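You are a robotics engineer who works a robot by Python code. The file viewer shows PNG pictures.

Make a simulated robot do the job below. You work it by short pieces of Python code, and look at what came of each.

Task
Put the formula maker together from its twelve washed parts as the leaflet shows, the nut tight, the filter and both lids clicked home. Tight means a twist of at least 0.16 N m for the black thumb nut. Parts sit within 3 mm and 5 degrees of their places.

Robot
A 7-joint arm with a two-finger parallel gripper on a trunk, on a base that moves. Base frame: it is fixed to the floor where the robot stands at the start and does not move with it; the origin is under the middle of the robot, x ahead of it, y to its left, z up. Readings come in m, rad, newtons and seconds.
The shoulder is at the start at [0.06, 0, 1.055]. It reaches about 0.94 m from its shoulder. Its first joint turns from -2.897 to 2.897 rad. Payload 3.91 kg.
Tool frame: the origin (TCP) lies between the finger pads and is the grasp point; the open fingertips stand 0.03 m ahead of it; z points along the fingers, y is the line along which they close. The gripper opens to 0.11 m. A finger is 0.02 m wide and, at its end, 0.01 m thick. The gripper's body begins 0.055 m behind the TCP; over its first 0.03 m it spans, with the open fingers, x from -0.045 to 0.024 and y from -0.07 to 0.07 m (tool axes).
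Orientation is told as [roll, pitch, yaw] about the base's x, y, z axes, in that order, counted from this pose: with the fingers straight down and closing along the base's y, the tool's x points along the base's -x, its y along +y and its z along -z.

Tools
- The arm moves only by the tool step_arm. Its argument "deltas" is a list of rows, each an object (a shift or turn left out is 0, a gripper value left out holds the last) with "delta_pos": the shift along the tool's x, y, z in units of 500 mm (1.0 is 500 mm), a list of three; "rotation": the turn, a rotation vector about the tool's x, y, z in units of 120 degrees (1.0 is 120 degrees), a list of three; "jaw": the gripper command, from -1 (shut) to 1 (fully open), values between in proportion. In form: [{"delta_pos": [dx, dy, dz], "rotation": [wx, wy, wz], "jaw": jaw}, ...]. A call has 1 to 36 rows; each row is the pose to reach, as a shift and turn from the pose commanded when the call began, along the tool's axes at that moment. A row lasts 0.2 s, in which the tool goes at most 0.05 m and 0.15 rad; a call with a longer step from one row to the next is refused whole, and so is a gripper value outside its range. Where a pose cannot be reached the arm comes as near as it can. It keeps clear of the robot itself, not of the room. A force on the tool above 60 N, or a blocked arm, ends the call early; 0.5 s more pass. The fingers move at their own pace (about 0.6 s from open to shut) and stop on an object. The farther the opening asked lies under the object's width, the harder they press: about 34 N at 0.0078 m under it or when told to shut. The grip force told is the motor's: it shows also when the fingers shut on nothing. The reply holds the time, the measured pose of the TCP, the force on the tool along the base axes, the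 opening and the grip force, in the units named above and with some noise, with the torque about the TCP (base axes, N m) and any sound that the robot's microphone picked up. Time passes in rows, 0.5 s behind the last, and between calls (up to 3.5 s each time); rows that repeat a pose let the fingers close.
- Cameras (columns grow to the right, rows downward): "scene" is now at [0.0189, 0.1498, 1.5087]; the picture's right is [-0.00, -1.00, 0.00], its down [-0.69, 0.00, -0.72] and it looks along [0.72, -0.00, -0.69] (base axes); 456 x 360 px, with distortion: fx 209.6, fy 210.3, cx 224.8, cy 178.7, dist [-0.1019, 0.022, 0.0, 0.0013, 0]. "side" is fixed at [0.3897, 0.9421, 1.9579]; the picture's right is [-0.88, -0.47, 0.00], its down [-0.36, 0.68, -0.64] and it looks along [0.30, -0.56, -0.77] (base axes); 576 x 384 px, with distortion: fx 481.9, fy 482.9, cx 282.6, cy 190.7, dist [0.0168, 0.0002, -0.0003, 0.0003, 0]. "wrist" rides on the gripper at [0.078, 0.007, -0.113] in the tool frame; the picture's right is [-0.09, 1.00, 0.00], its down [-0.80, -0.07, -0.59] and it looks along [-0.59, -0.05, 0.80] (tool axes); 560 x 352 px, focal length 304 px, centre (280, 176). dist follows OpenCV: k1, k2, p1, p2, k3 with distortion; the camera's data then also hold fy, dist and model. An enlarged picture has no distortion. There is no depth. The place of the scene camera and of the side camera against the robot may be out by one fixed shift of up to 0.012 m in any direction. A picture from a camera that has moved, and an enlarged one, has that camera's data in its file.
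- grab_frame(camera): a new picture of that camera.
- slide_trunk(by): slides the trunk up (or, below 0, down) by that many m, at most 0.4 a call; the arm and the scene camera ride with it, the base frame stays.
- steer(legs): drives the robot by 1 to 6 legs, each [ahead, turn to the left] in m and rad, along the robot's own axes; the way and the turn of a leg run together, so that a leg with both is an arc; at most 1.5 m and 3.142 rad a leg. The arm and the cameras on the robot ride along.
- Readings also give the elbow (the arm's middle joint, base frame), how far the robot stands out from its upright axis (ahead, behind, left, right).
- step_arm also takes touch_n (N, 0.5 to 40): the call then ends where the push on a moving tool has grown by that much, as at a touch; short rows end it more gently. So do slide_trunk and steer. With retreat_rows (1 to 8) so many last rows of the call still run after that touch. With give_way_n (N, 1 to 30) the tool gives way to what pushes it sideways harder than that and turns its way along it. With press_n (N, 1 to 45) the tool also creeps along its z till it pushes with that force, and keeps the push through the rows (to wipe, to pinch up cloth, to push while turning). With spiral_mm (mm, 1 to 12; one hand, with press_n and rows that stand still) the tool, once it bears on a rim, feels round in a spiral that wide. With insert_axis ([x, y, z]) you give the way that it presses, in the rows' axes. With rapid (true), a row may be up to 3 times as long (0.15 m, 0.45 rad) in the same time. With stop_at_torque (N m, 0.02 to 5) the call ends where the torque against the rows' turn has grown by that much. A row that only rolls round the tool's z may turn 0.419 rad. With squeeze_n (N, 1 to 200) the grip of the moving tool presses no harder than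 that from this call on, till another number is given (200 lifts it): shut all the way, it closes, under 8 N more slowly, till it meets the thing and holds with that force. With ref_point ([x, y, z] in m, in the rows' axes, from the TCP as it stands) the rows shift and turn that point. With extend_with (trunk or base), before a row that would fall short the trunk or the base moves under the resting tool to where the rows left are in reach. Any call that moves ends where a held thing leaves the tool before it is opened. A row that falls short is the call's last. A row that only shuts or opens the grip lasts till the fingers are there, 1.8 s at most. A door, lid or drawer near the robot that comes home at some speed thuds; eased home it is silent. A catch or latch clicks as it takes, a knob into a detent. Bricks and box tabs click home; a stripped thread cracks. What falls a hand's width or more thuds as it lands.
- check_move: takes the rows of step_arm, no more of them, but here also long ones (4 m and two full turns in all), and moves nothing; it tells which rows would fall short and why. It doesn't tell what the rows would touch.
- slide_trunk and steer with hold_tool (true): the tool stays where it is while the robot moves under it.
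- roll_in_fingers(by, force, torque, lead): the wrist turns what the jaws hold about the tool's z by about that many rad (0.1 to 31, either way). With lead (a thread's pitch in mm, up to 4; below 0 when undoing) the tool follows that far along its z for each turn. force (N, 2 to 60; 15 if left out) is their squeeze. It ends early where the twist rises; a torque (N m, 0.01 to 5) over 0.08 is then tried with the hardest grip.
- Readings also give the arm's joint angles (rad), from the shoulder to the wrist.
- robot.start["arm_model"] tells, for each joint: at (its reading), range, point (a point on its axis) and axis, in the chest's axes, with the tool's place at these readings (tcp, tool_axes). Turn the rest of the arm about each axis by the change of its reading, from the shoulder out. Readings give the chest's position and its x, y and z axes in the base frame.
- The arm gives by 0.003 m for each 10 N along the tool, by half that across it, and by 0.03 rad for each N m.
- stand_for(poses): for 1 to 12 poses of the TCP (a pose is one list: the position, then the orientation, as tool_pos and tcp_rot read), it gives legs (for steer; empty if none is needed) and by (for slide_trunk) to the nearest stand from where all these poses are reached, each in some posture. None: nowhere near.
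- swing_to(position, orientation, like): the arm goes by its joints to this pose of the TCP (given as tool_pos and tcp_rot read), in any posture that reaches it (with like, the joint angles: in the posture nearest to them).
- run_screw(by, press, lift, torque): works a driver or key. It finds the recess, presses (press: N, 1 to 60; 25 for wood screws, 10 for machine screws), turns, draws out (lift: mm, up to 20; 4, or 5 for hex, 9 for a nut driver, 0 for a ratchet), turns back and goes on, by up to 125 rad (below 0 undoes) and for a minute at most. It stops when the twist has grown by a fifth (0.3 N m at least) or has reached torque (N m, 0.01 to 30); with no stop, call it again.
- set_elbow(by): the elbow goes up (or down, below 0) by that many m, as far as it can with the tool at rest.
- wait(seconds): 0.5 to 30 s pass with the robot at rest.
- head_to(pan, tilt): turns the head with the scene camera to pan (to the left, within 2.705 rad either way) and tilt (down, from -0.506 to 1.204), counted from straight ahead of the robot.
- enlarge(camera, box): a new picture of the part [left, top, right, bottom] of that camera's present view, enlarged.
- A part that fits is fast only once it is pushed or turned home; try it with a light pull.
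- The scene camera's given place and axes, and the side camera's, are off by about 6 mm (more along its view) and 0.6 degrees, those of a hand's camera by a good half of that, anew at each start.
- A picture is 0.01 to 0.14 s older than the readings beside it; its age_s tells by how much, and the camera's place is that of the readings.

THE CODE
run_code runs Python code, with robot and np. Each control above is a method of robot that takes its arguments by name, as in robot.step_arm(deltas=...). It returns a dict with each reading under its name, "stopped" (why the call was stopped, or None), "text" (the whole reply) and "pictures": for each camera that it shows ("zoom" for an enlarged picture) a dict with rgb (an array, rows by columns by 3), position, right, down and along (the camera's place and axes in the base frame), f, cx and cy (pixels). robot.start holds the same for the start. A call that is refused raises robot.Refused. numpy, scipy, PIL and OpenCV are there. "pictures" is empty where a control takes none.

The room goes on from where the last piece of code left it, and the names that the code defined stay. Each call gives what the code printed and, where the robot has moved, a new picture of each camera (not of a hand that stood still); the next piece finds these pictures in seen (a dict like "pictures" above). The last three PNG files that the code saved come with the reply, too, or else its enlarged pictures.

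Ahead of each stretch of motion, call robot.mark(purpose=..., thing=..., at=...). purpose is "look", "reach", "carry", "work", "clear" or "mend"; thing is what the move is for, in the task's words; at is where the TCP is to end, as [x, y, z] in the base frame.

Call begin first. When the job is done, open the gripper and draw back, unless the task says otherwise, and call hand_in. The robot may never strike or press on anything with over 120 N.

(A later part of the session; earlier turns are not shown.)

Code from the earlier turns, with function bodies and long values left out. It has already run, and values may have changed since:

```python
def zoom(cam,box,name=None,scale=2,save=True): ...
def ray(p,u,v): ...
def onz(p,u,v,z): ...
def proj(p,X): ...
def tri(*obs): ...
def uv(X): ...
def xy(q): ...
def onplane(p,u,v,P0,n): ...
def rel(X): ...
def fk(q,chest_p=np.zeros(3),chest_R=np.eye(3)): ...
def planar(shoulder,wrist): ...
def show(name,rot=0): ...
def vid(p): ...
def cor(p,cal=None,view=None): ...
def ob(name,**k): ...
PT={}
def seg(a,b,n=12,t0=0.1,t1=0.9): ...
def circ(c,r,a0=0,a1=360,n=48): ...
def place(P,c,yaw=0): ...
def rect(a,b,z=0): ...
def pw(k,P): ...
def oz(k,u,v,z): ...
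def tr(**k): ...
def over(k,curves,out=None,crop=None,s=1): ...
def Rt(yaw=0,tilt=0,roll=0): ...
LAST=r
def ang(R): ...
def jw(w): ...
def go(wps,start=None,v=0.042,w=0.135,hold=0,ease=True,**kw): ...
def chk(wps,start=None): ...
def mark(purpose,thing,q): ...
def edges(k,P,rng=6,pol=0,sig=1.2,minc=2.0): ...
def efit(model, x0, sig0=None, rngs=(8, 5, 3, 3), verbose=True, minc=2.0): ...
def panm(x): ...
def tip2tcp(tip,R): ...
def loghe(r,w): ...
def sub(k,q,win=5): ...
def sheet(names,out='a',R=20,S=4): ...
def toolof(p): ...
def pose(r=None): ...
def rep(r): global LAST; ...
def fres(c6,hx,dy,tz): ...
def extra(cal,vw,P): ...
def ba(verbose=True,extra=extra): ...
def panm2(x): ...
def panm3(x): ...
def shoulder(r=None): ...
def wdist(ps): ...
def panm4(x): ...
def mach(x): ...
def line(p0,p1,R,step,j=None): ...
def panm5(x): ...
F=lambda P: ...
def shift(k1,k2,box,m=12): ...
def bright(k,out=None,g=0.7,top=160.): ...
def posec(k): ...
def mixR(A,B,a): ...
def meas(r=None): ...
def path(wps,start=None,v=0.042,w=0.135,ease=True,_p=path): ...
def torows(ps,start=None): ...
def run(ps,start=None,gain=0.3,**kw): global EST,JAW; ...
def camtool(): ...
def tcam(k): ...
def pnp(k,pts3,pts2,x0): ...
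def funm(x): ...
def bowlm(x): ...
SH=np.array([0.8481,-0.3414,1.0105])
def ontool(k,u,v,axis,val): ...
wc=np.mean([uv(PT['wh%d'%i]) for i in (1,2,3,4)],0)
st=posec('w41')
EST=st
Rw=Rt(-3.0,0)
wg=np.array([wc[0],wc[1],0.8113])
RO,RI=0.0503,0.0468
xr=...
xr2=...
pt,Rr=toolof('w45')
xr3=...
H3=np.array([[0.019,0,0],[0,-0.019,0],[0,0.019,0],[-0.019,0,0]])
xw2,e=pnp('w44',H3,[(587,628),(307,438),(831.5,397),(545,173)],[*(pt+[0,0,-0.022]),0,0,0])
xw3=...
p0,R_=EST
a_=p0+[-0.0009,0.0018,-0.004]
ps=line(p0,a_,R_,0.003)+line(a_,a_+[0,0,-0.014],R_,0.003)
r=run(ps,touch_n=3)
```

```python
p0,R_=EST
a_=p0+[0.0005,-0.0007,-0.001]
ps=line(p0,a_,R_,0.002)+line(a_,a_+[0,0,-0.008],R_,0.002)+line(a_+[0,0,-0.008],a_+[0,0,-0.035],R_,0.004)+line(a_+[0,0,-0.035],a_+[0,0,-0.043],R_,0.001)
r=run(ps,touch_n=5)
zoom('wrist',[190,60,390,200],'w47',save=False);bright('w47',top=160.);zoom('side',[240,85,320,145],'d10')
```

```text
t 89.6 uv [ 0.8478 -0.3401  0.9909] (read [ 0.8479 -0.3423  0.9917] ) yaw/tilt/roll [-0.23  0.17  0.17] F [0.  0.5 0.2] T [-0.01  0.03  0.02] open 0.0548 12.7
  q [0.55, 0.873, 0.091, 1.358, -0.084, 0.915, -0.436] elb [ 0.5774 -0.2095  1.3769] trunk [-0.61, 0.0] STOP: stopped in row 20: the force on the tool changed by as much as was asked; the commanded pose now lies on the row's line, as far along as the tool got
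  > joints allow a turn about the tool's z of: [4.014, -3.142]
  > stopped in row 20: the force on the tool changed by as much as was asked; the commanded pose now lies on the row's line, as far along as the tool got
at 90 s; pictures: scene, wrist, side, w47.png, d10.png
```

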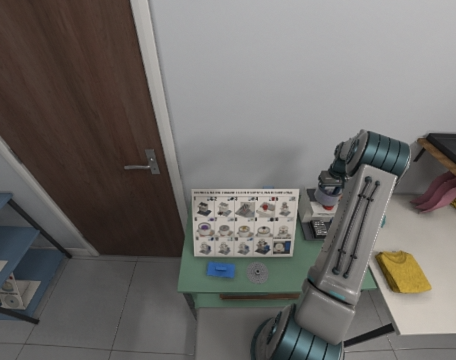

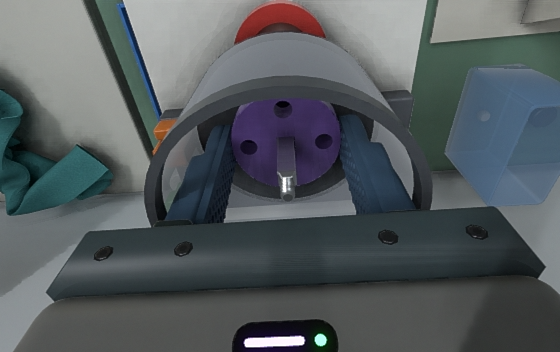

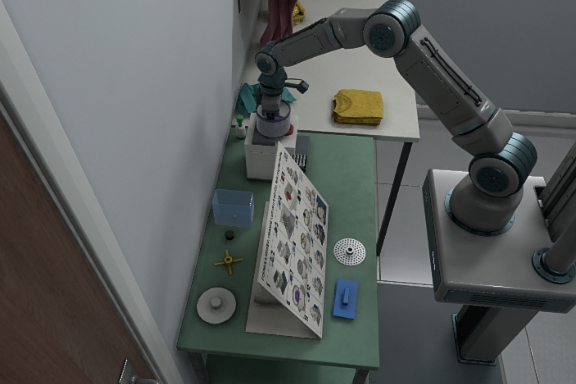

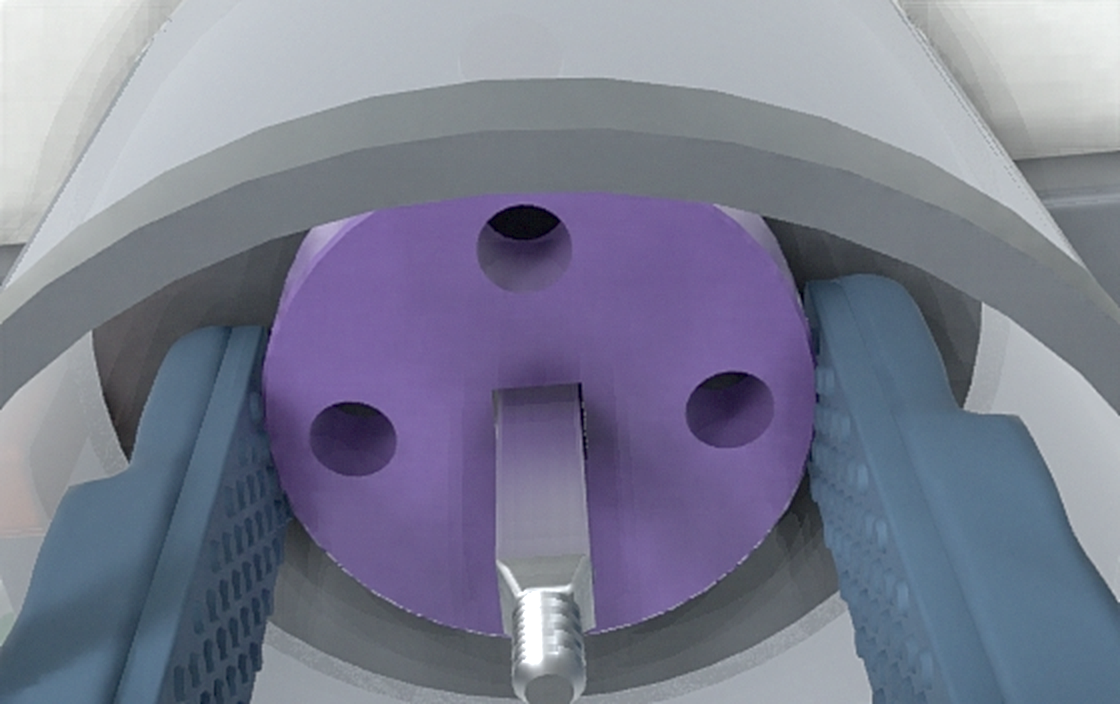

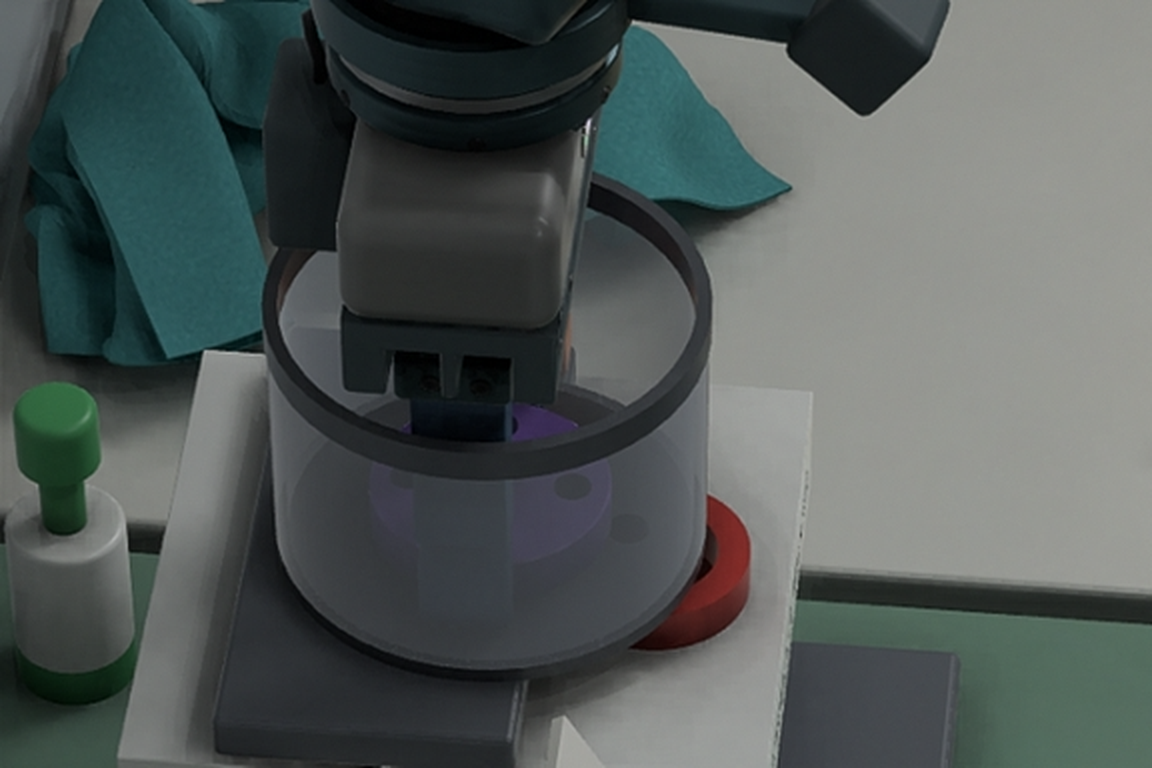

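```python
p0,R_=EST
mark('clear','purple wheel',p0+[0,0,0.08])
r=run([(p0,R_,jw(0.059))])
zoom('wrist',[190,60,390,200],'w48',save=False)
sg_=np.array([0.600,-0.0365,0.812]);Rv=Rt(0,0)
mark('reach','sieve',sg_)
wps=[(p0+[0,0,0.04],R_),(p0+[-0.001,0,0.073],R_),([0.775,-0.322,1.095],Rv,0.05),([0.675,-0.235,1.02],Rv,0.042),([0.615,-0.085,0.915],Rv),(sg_+[0,0,0.035],Rv)]
print(wdist(path(wps)));chk(wps)
r=go(wps)
zoom('wrist',[170,20,410,190],'w49');zoom('side',[240,85,320,145],'d11')
```

```text
t 90.6 uv [ 0.8478 -0.3402  0.9908] (read [ 0.8479 -0.3423  0.9916] ) yaw/tilt/roll [-0.24  0.15  0.16] F [0.5 0.2 0.5] T [0.   0.05 0.02] open 0.0585 0.1
  q [0.55, 0.874, 0.091, 1.356, -0.084, 0.915, -0.436] elb [ 0.5774 -0.2095  1.3769] trunk [-0.61, 0.0]  
  > mean force: [-0.12, -0.17, 0.73]
  > joints allow a turn about the tool's z of: [4.014, -3.142]
  meas-cmd [ 0.  -0.  -0.1] [-0.   -0.01 -0.  ]
[0.618 0.623 0.607 0.573 0.533 0.494 0.458 0.424 0.392 0.365 0.342 0.325 0.314 0.311 0.313 0.315]
16 every row is in reach
rows 16
t 94.3 uv [ 0.5993 -0.0353  0.8458] (read [ 0.5991 -0.036   0.8459] ) yaw/tilt/roll [ 0.33  0.02 -0.05] F [ 0.7 -0.3  0.1] T [-0.02  0.01 -0.02] open 0.0419 0.0
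  q [-0.047, 0.798, 0.0, 2.468, -0.002, -0.126, 0.044] elb [ 0.6066 -0.0352  1.403 ] trunk [-0.61, 0.0]  
  > joints allow a turn about the tool's z of: [4.538, -4.538]
  meas-cmd [-0.8  0.9 -1.1] [ 0.31  0.06 -0.04]
at 94 s; pictures: scene, wrist, side, w49.png, d11.png
```

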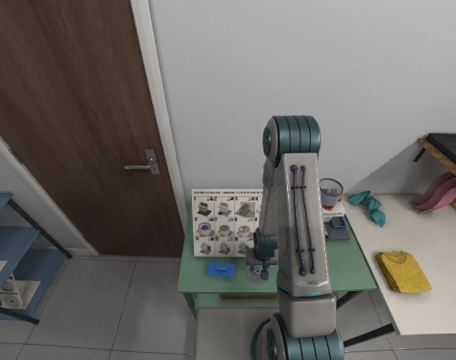

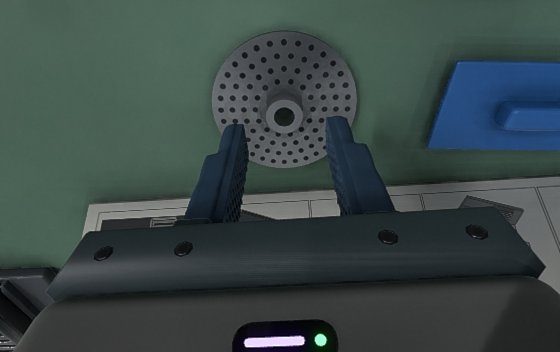

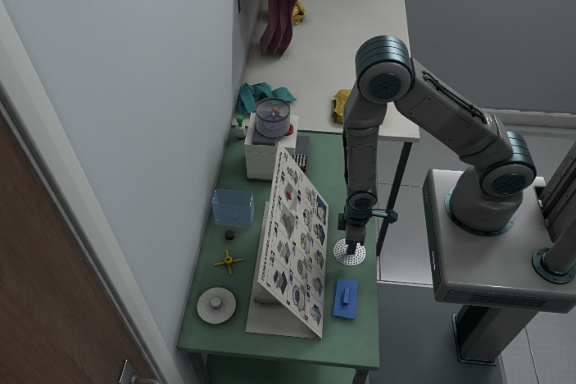

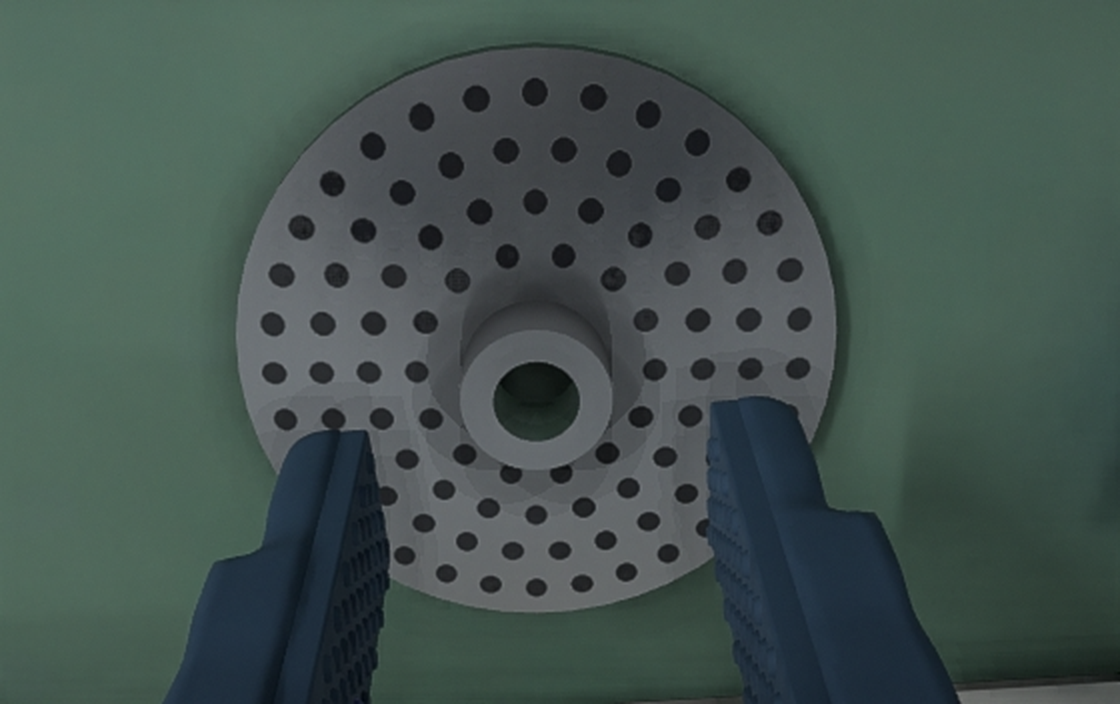

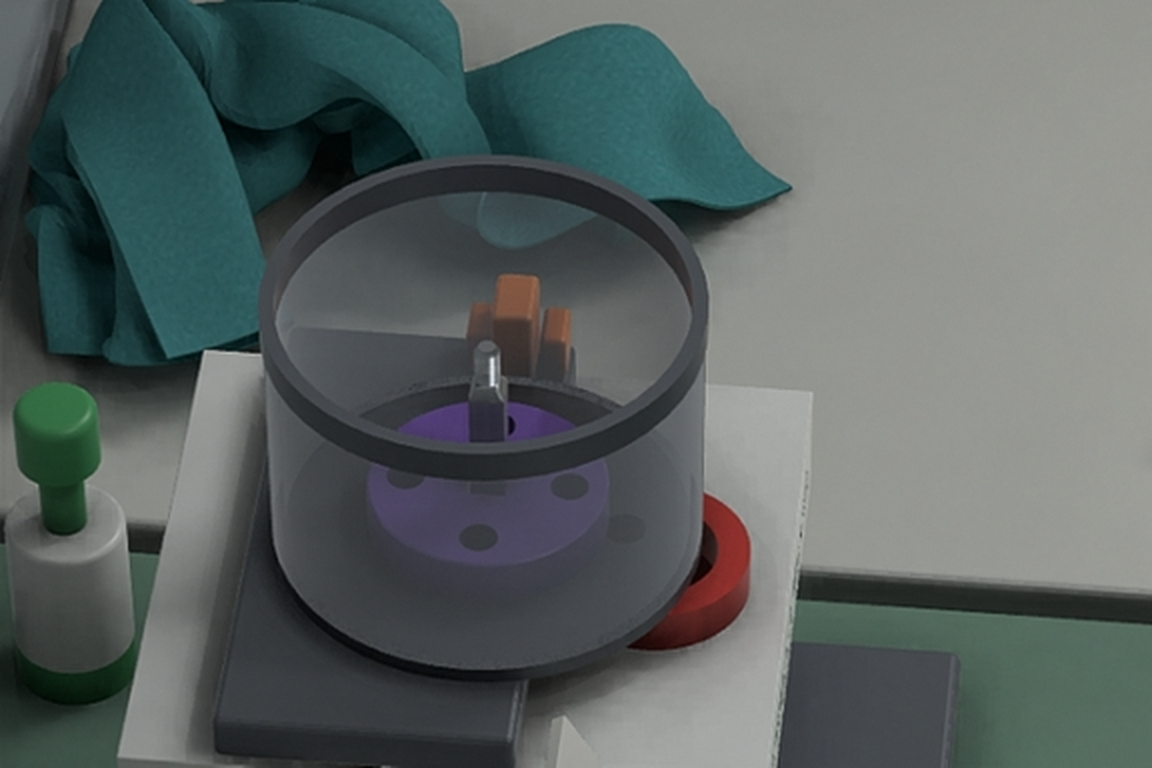

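```python
ob('sievehub',w49=(536.5,401.5),w42=(808,393))
names,sg=ba(verbose=False);sc_=uv(PT['sievehub']);print(sc_)
xs=efit(lambda x:[('w49',circ([x[0],x[1],sc_[2]],x[2],-110,110,30)),('w49',circ([x[0],x[1],sc_[2]],x[3],0,360,30)),('w49',circ([x[0],x[1],x[4]],x[5],70,290,50)),('w49',circ([x[0],x[1],x[4]],x[5],-25,25,12))],[sc_[0],sc_[1],0.011,0.0062,0.779,0.0455],rngs=(10,5,3))
st=posec('w49');print(st[0],ang(st[1]))
over('w49',[circ([xs[0],xs[1],sc_[2]],xs[2]),circ([xs[0],xs[1],sc_[2]],xs[3]),circ([xs[0],xs[1],xs[4]],xs[5])])
```

```text
[ 0.5994 -0.0359  0.7907]
fit [ 0.5995 -0.036   0.011   0.0062  0.7796  0.0451] n 126 med 0.22 [('w49', 29, -0.0), ('w49', 30, 0.0), ('w49', 49, -0.0), ('w49', 12, 0.1)]
[ 0.599  -0.0351  0.8456] [ 0.3278  0.0016 -0.0483]
at 94 s; pictures: w49.png
```

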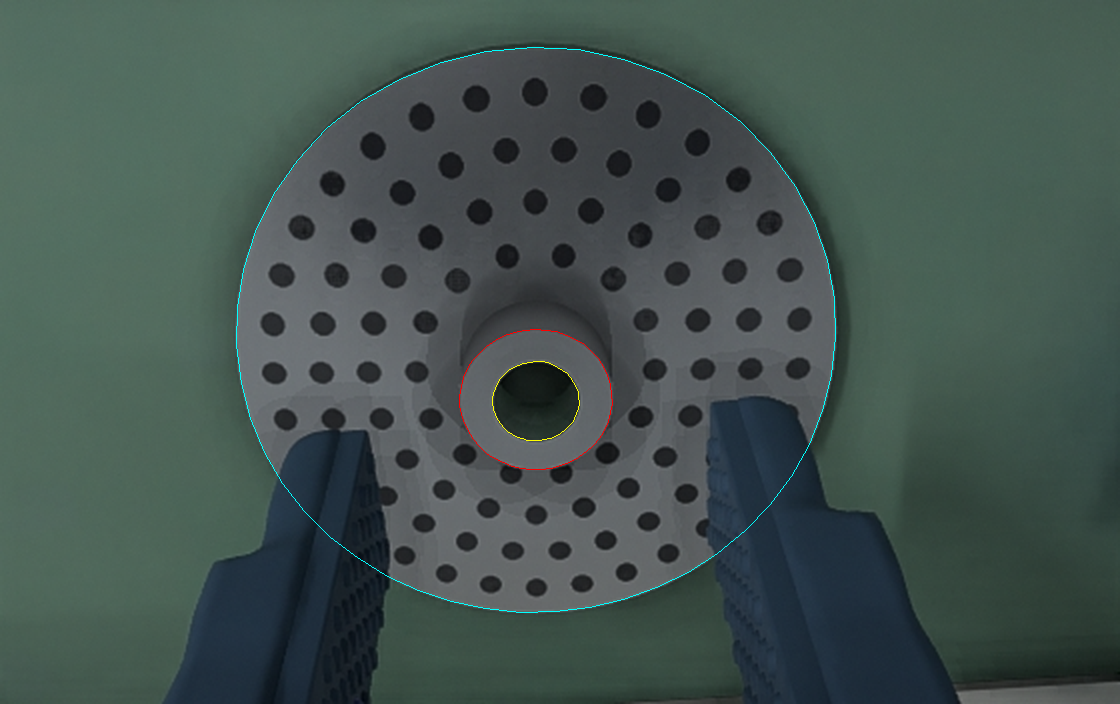

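```python
EST=st
sg_=np.array([xs[0],xs[1],0.8135]);Rv=Rt(0,0)
mark('reach','sieve',sg_)
ps=path([(sg_+[0,0,0.015],Rv,0.034),(sg_,Rv)],v=0.015);ps+=[ps[-1],(sg_,Rv,-1.0)]
r=run(ps,squeeze_n=18)
zoom('wrist',[170,50,410,210],'w50')
if 0.018<r['opening']<0.024:
    h=np.array([SH[0],SH[1],1.068])
    mark('carry','sieve',[SH[0],SH[1],1.007])
    wps=[(sg_+[0.001,-0.012,0.06],Rv),([0.635,-0.17,0.98],Rv),([0.74,-0.305,1.09],Rv),([0.825,-0.338,1.092],Rv),(h,Rv)]
    print(wdist(path(wps)))
    r=go(wps,hold=1)
    zoom('wrist',[150,20,430,220],'w51');zoom('side',[240,85,320,145],'d12')
```

```text
t 96.6 uv [ 0.6    -0.0378  0.8144] (read [ 0.6009 -0.0373  0.8136] ) yaw/tilt/roll [-0.2   0.06  0.13] F [0.1 0.3 1.2] T [ 0.05 -0.    0.  ] open 0.0212 16.2
  q [-0.037, 0.902, 0.0, 2.426, -0.003, -0.188, 0.044] elb [ 0.6298 -0.0375  1.3717] trunk [-0.61, 0.0]  
  > mean force: [-0.07, 0.0, 0.07]
  > joints allow a turn about the tool's z of: [4.887, -4.887]
  meas-cmd [ 0.9 -1.5  0.5] [-0.24  0.08  0.13]
[0.32  0.307 0.305 0.314 0.33  0.352 0.378 0.408 0.443 0.481 0.522 0.563 0.602 0.621 0.626]
rows 16
t 100.3 uv [ 0.8474 -0.3422  1.0681] (read [ 0.8465 -0.342   1.0686] ) yaw/tilt/roll [-0.19  0.14 -0.  ] F [ 0.1 -0.1 -1.1] T [-0.01  0.03 -0.02] open 0.0211 16.5
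  q [0.559, 0.77, 0.103, 1.316, -0.08, 1.059, -0.442] elb [ 0.5549 -0.2     1.4111] trunk [-0.61, 0.0]  
  > joints allow a turn about the tool's z of: [4.014, -2.967]
  meas-cmd [-1.1 -0.7  0.3] [-0.22  0.13 -0.  ]
at 100 s; pictures: scene, wrist, side, w50.png, w51.png, d12.png
```

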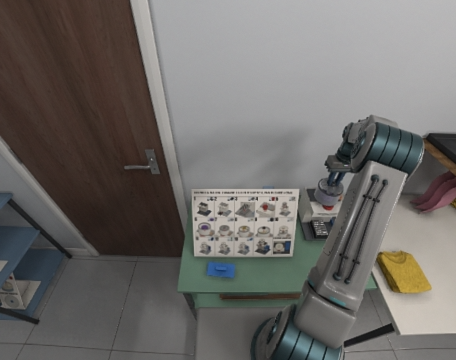

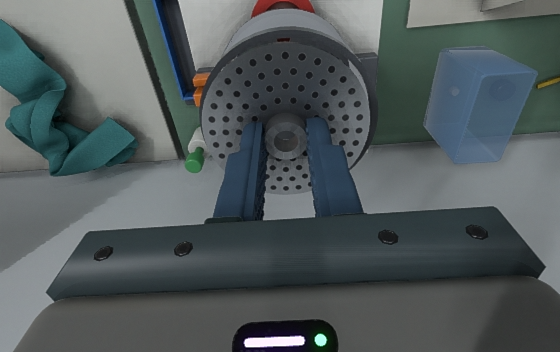

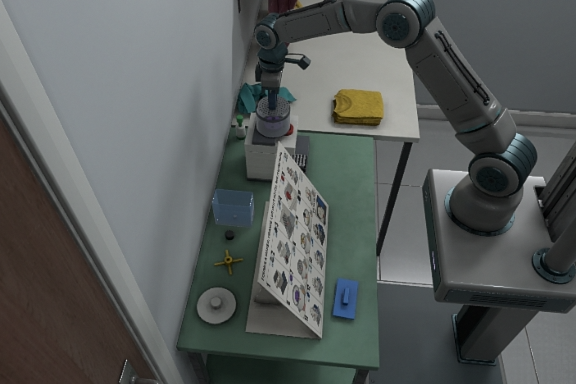

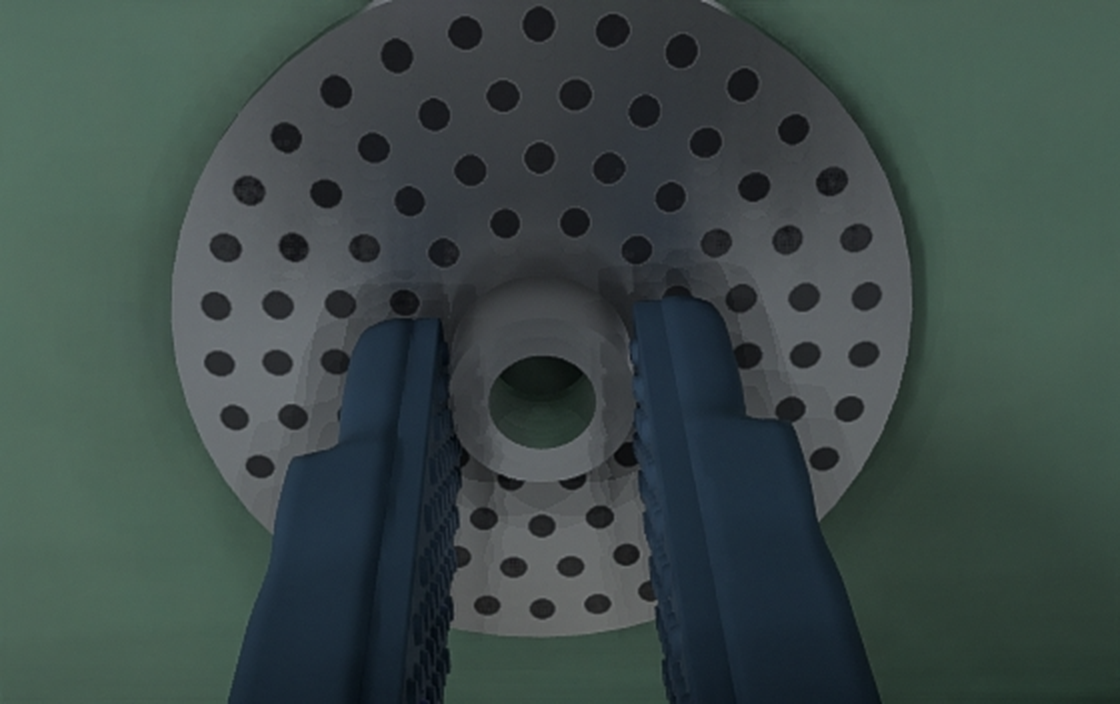

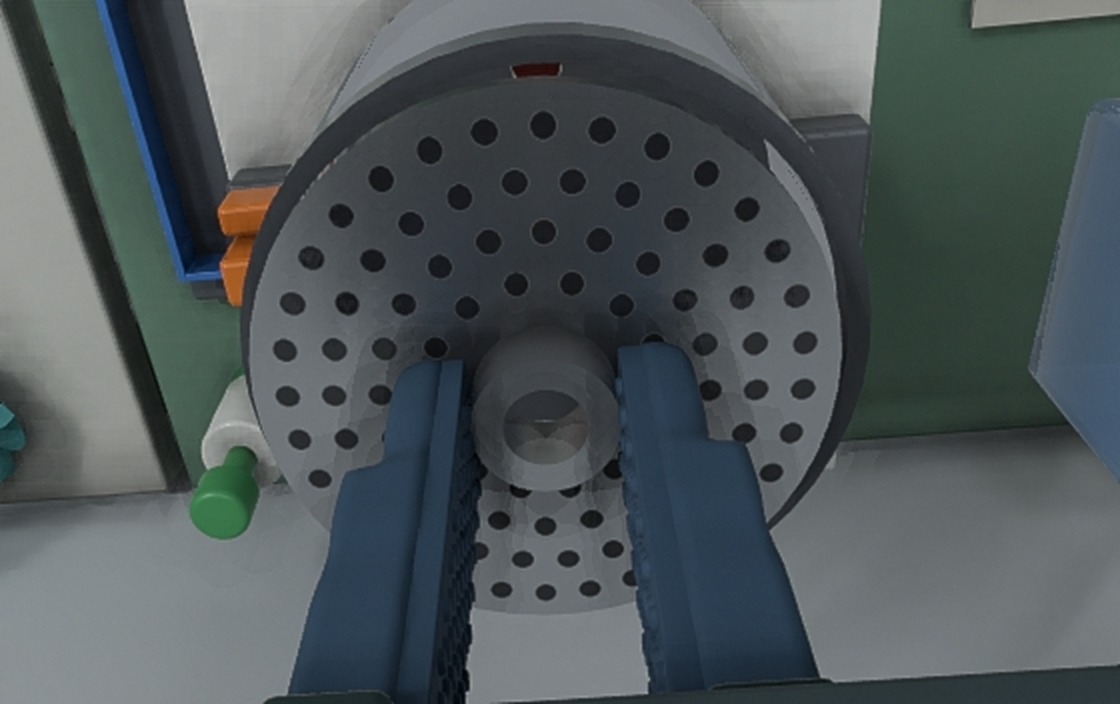

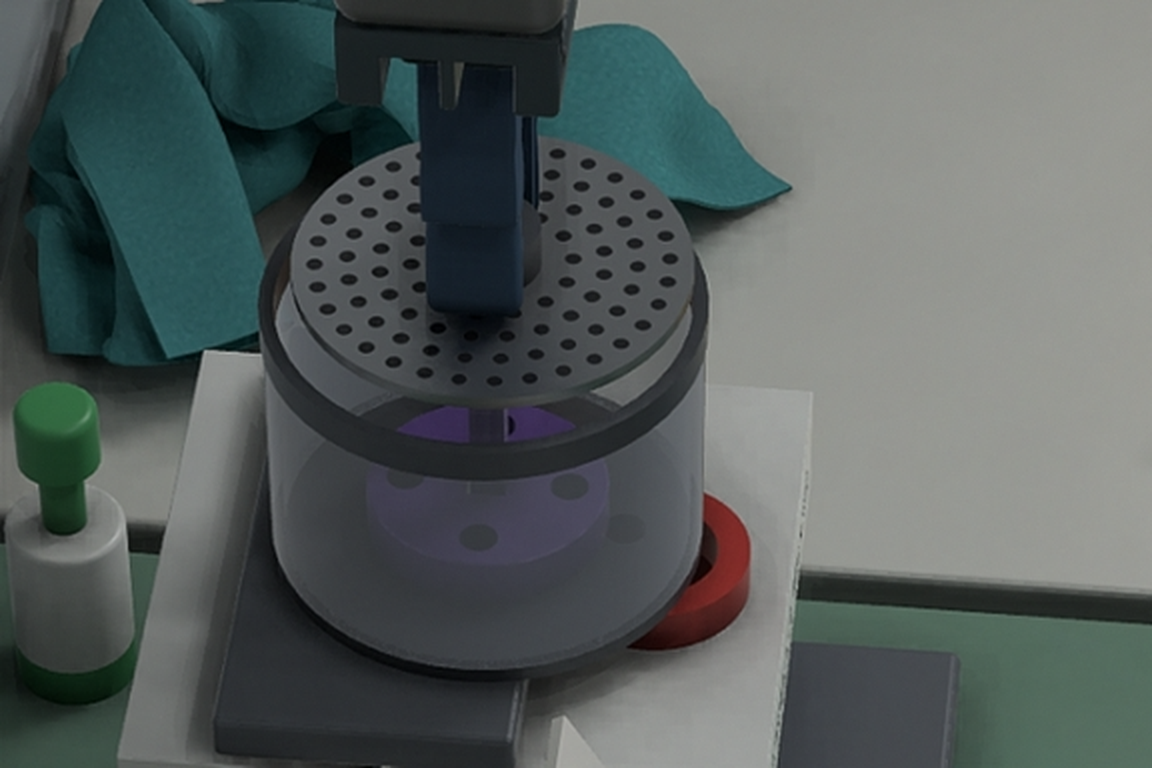

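```python
pt,Rr=toolof('w51')
xr=efit(lambda x:[('d11',circ([x[0],x[1],1.025],0.0506,170,370,40)),('d11',circ([x[0],x[1],1.025],0.0471,0,360,60))],[0.8485,-0.3415],rngs=(8,4,3))
xs1=efit(lambda x:[('w51',circ(x[:3],0.045,100,260,40)),('w51',circ(x[:3],0.045,45,100,14)),('w51',circ(x[:3],0.045,260,315,14)),('w51',circ(x[:3],0.045,-12,12,8))],[*(pt+[0,0,-0.0345])],rngs=(10,6,3))
xr3=efit(lambda x:[('w51',circ(x[:3],RO,55,110,20)),('w51',circ(x[:3],RO,250,280,12)),('w51',circ(x[:3]+[0,0,-0.008],RO,140,220,20))],[0.8485,-0.3415,1.025],sig0=[1,1,0.002],rngs=(10,6,3))
xs2=efit(lambda x:[('d12',circ([x[0],x[1],xs1[2]],0.045,150,260,24)),('d12',circ([x[0],x[1],xs1[2]],0.045,-50,30,20))],xs1[:2],rngs=(10,6,3))
print('wrist',xr3-xs1,'side',xr-xs2,'in hand',xs1-pt)
over('w51',[circ(xs1,0.045),circ(xr3,RO),circ(xr3,RI),circ(xr3+[0,0,-0.008],RO)]);over('d12',[circ([*xs2,xs1[2]],0.045),circ([*xr,1.025],0.0506)])
```

```text
fit [ 0.8485 -0.3411] n 97 med 0.26 [('d11', 38, 0.0), ('d11', 57, 0.5)]
fit [ 0.8465 -0.3425  1.0337] n 63 med 0.25 [('w51', 31, 0.0), ('w51', 12, -0.0), ('w51', 9, -0.1), ('w51', 8, 0.2)]
fit [ 0.8484 -0.3409  1.0242] n 52 med 0.25 [('w51', 19, 0.0), ('w51', 12, -0.1), ('w51', 18, 0.1)]
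fit [ 0.8466 -0.3443] n 42 med 0.27 [('d12', 21, -0.3), ('d12', 19, -0.3)]
wrist [ 0.0018  0.0015 -0.0096] side [0.0018 0.0032] in hand [-0.0009 -0.0002 -0.0344]
at 100 s; pictures: w51.png, d12.png
```

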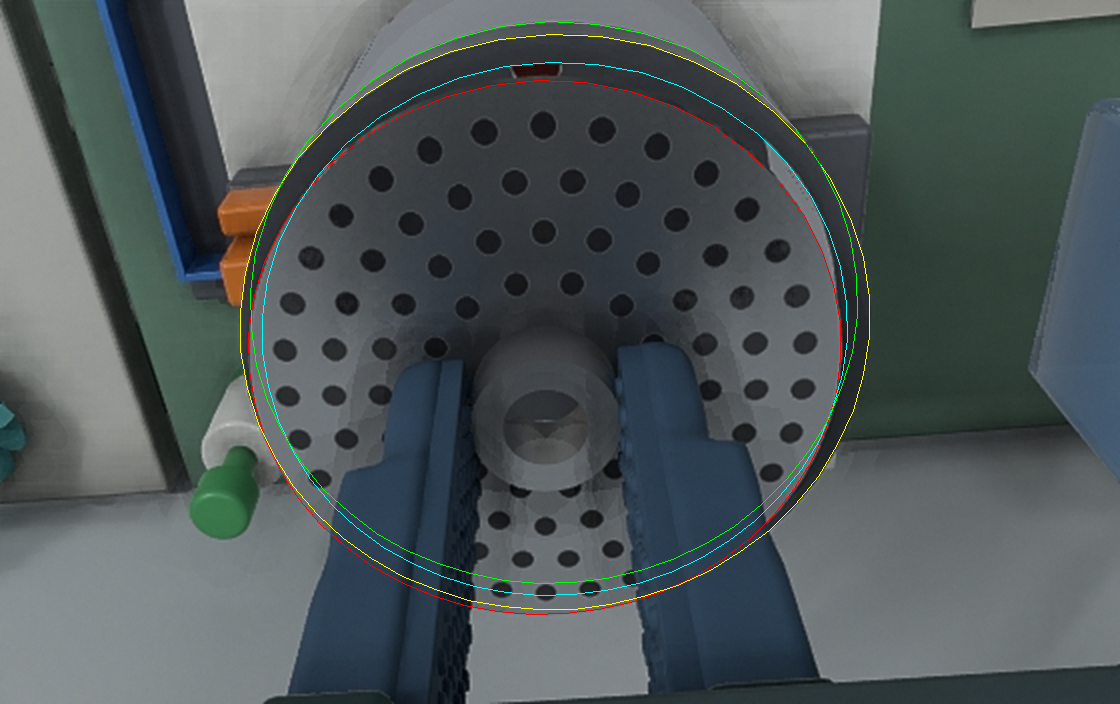

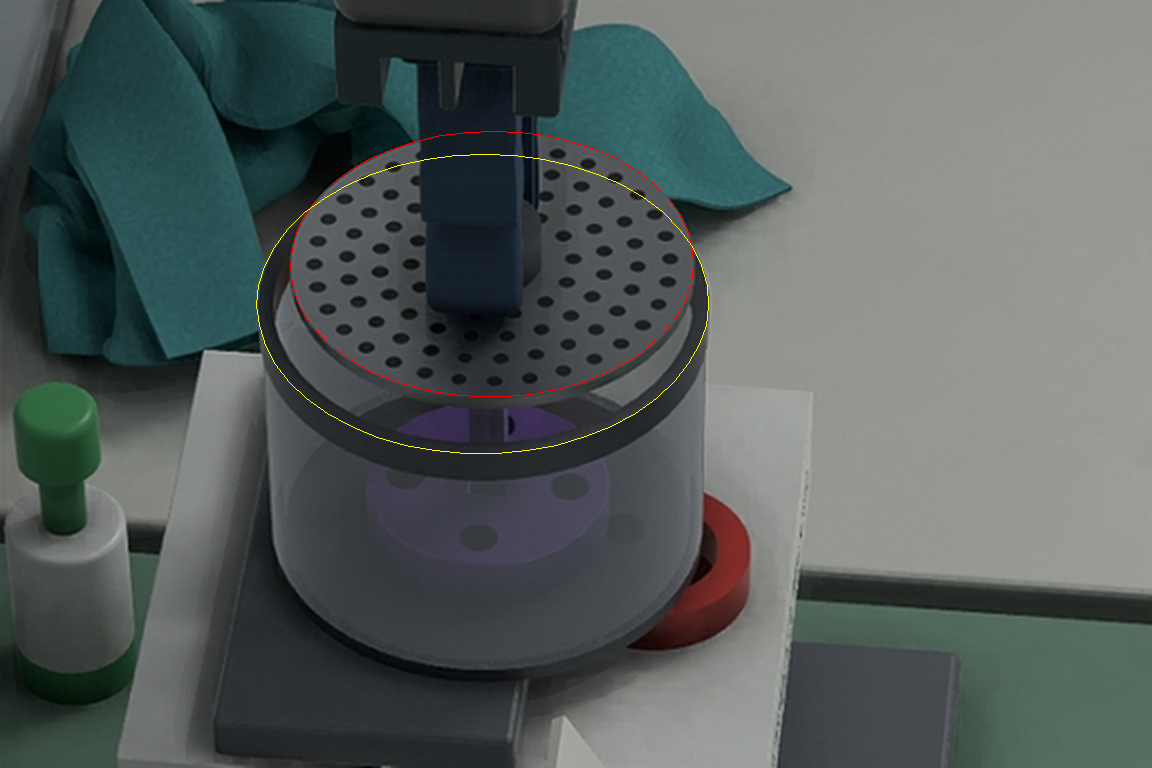

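```python
p0,R_=EST
a_=p0+[0.0014,0.0013,-0.003]
ps=line(p0,a_,R_,0.003)+line(a_,a_+[0,0,-0.009],R_,0.003)+line(a_+[0,0,-0.009],a_+[0,0,-0.028],R_,0.004)
r=run(ps,touch_n=3)
zoom('wrist',[250,115,330,165],'w52',save=False);bright('w52',top=140.)
```

```text
t 102.7 uv [ 0.8491 -0.3419  1.0381] (read [ 0.8484 -0.3419  1.0371] ) yaw/tilt/roll [-0.19  0.11 -0.02] F [-0.1  0.4 -0.2] T [-0.03  0.   -0.02] open 0.0211 16.7
  q [0.553, 0.813, 0.098, 1.328, -0.084, 1.002, -0.436] elb [ 0.5642 -0.2065  1.3992] trunk [-0.61, 0.0]  
  > joints allow a turn about the tool's z of: [4.014, -2.967]
  meas-cmd [-0.4 -1.6  0.5] [-0.16  0.07 -0.01]
at 103 s; pictures: scene, wrist, side, w52.png
```

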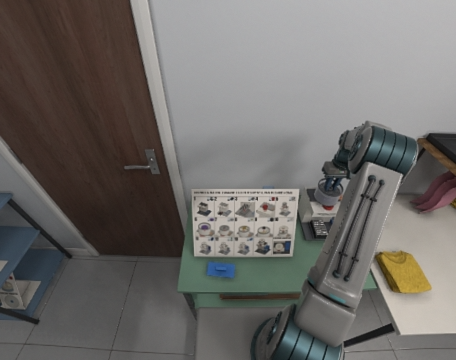

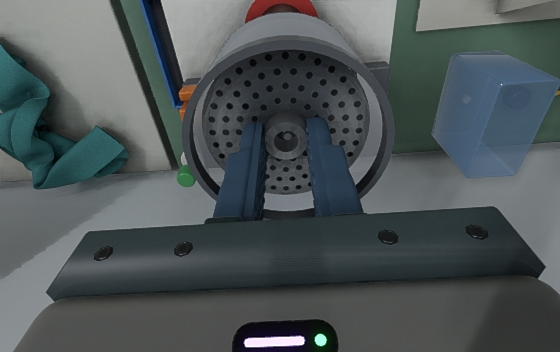

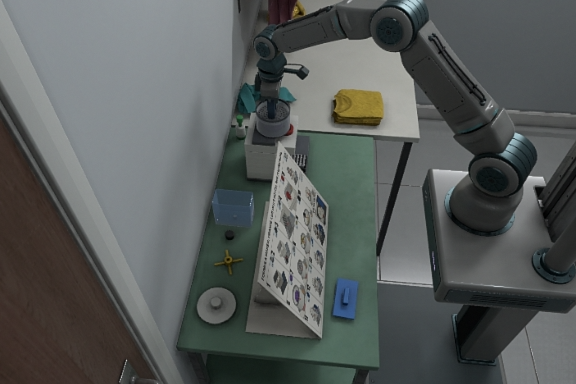

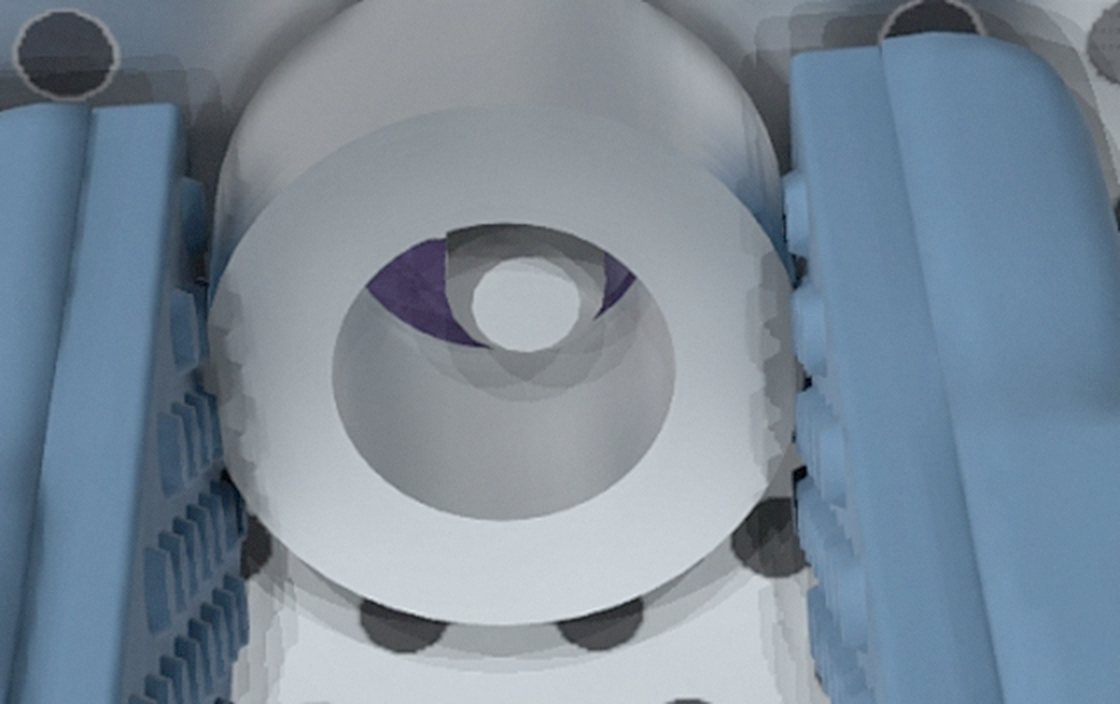

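```python
pt,Rr=toolof('w52');p0,R_=EST;dz=pt[2]-p0[2]
d=oz('w52',526,304,1.0105+dz)-oz('w52',504,372,pt[2]-0.0233);print(d)
a_=p0+[d[0],d[1],-0.002]
ps=line(p0,a_,R_,0.002)+line(a_,a_+[0,0,-0.006],R_,0.002)+line(a_+[0,0,-0.006],a_+[0,0,-0.025],R_,0.004)+line(a_+[0,0,-0.025],a_+[0,0,-0.033],R_,0.001)
r=run(ps,touch_n=5)
zoom('wrist',[190,60,390,200],'w53',save=False);bright('w53',top=160.);zoom('side',[240,85,320,145],'d12')
```

```text
[-0.0008  0.0009 -0.0034]
t 106.5 uv [ 0.8481 -0.341   1.0067] (read [ 0.847  -0.3423  1.0076] ) yaw/tilt/roll [-0.25  0.11  0.06] F [ 0.4 -0.2  1.2] T [ 0.03 -0.01  0.02] open 0.0211 16.5
  q [0.552, 0.85, 0.094, 1.351, -0.086, 0.942, -0.435] elb [ 0.5729 -0.2072  1.387 ] trunk [-0.61, 0.0] STOP: stopped in row 17: the force on the tool changed by as much as was asked; the commanded pose now lies on the row's line, as far along as the tool got
  > joints allow a turn about the tool's z of: [4.014, -2.967]
  > stopped in row 17: the force on the tool changed by as much as was asked; the commanded pose now lies on the row's line, as far along as the tool got
at 107 s; pictures: scene, wrist, side, w53.png, d12.png
```

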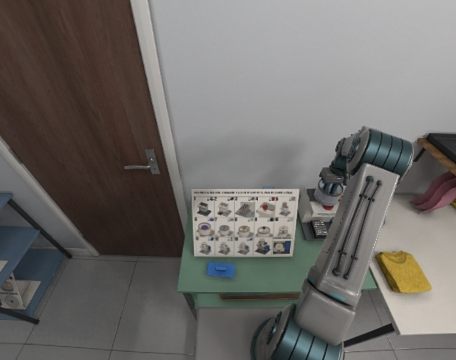

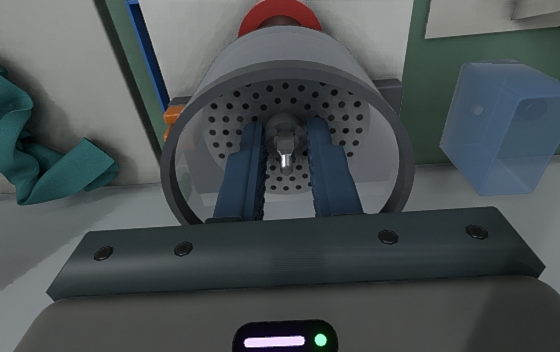

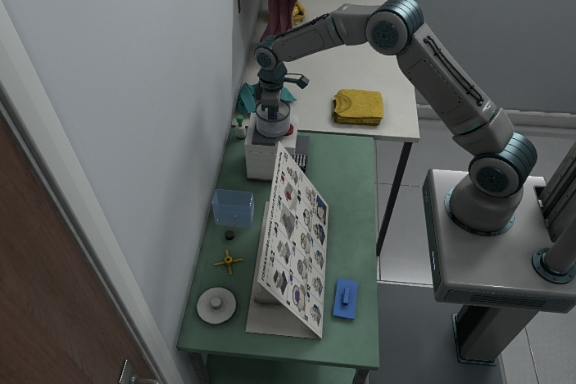

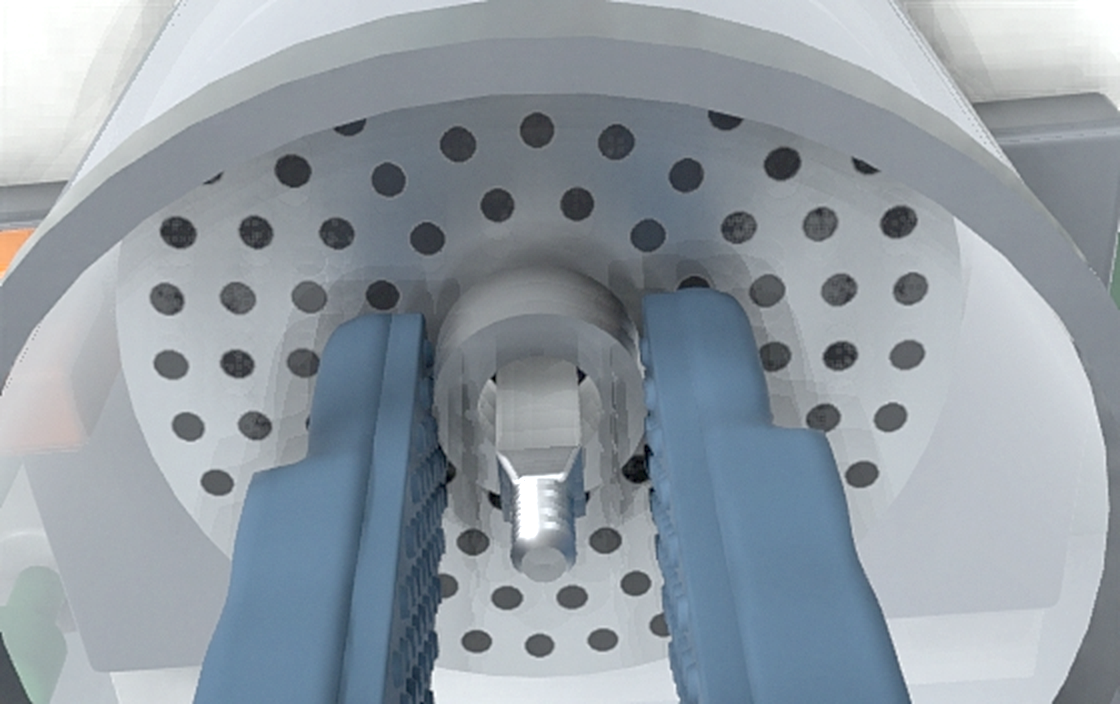

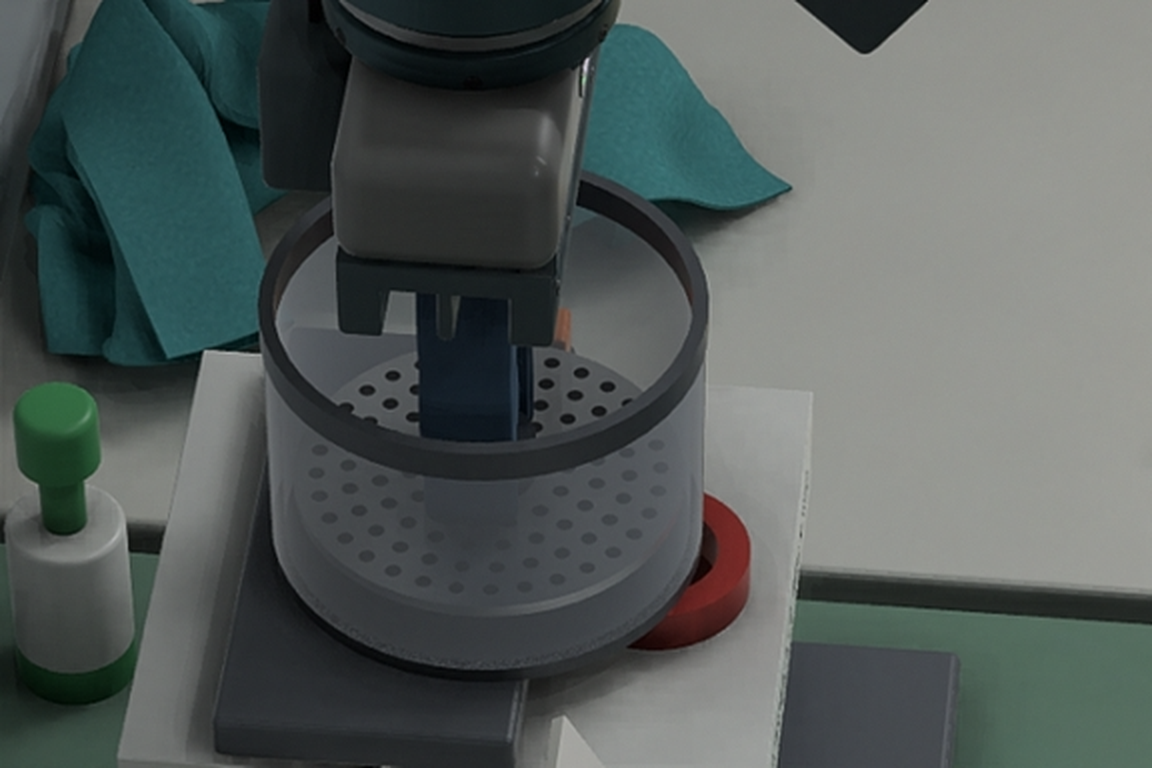

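```python
zoom('side',[200,222,260,282],'dS')
T=0.777
tips=np.array([oz('dD',*q,T+0.004) for q in [(442,165),(684,120),(546,43),(582,247)]]);print(tips,tips.mean(0))
print(np.degrees(np.arctan2(*(tips[0]-tips[1])[1::-1])),np.degrees(np.arctan2(*(tips[3]-tips[2])[1::-1]))-90)
for z in (0.79,0.793,0.796): print(z,oz('dD',561,123,z),oz('dB',535,447,z))
print('fin',oz('dD',780,485,0.78),oz('dD',1020,507,0.78))
o,d=ray(cor('dD'),850,365);o=uv(o);d=uv(d);v0=oz('dD',780,485,0.78)[1];print(o+d*(v0-o[1])/d[1])
print('lid',oz('dD',459,515,0.785),[oz('dD',455,489,z) for z in (0.80,0.805)])
```

```text
[[ 0.973   0.0427  0.781 ]
 [ 0.8973  0.0182  0.781 ]
 [ 0.9472 -0.0067  0.781 ]
 [ 0.9228  0.0682  0.781 ]] [0.9351 0.0306 0.781 ]
17.90001575665485 18.10473101582707
0.79 [0.9355 0.0286 0.79  ] [ 0.9461 -0.0587  0.79  ]
0.793 [0.9349 0.0304 0.793 ] [ 0.9455 -0.0567  0.793 ]
0.796 [0.9344 0.0322 0.796 ] [ 0.945  -0.0547  0.796 ]
fin [0.8487 0.1439 0.78  ] [0.7745 0.144  0.78  ]
[0.8246 0.1439 0.8611]
lid [0.9442 0.1657 0.785 ] [array([0.9441, 0.1645, 0.8   ]), array([0.9431, 0.1669, 0.805 ])]
at 107 s; pictures: dS.png
```

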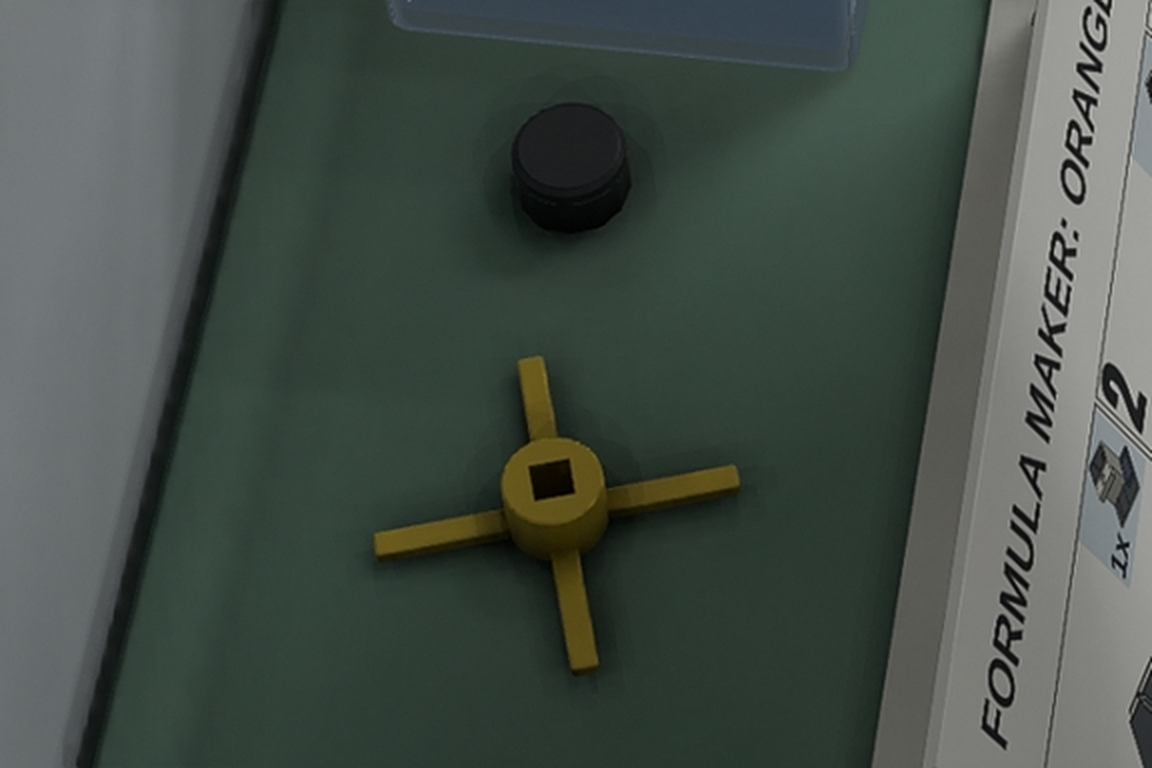

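```python
def leafclear(r=None):
    r=LAST if r is None else r
    P,R=fk(r['joint angles'],np.array(r['chest position']),np.array(r['chest axes']).T);P=uv(P)
    pts=seg(P[4],P[5],30,0,1);e=np.c_[np.full(30,0.82),np.clip(pts[:,1],-0.194,0.227),np.full(30,1.043)]
    return round(float(np.linalg.norm(pts-e,axis=1).min()),3)
p0,R_=EST
mark('clear','sieve',p0+[0,0,0.07])
r=run([(p0,R_,jw(0.034))])
tg=np.array([0.935,0.0305,0.816]);Rs=Rt(18,0)
mark('reach','yellow stirrer',tg)
wps=[(p0+[0,0,0.035],R_),(p0+[0.001,0.002,0.062],R_),([0.885,-0.27,1.09],Rt(3,0),0.038),([0.94,-0.09,1.06],Rt(12,0)),([0.952,0.02,0.97],Rs),([0.950,0.0305,0.865],Rs)]
print(wdist(path(wps)));chk(wps)
r=go(wps);print(leafclear())
zoom('wrist',[170,0,410,160],'w54');zoom('wrist',[0,0,220,140],'w55');zoom('wrist',[380,0,560,150],'w56')
```

```text
t 107.1 uv [ 0.8482 -0.341   1.0065] (read [ 0.8472 -0.3423  1.0075] ) yaw/tilt/roll [-0.25  0.1   0.08] F [ 0.   0.5 -0.8] T [ 0.01 -0.01  0.01] open 0.034 0.1
  q [0.552, 0.85, 0.094, 1.351, -0.086, 0.942, -0.435] elb [ 0.573  -0.2101  1.3845] trunk [-0.61, 0.0]  
  > mean force: [0.29, -0.06, 0.04]
  > joints allow a turn about the tool's z of: [4.014, -2.967]
  meas-cmd [ 0.1  0.  -0.2] [-0.   -0.01  0.04]
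[0.62  0.625 0.63  0.634 0.635 0.636 0.639 0.642 0.644 0.645 0.647 0.649 0.65  0.652 0.655 0.656]
16 every row is in reach
rows 16
t 110.8 uv [0.9497 0.0307 0.8656] (read [0.9495 0.0307 0.8656] ) yaw/tilt/roll [17.97 -0.37  0.07] F [0.5 0.3 0.1] T [-0.01 -0.01 -0.03] open 0.0379 0.0
  q [-0.056, 1.176, 0.134, 1.136, -0.171, 0.846, -0.091] elb [ 0.6708 -0.0232  1.2753] trunk [-0.61, 0.0]  
  > joints allow a turn about the tool's z of: [3.665, -3.316]
  meas-cmd [-0.4  0.2  0.6] [-0.03 -0.33  0.01]
0.109
at 111 s; pictures: scene, wrist, side, w54.png, w55.png, w56.png
```

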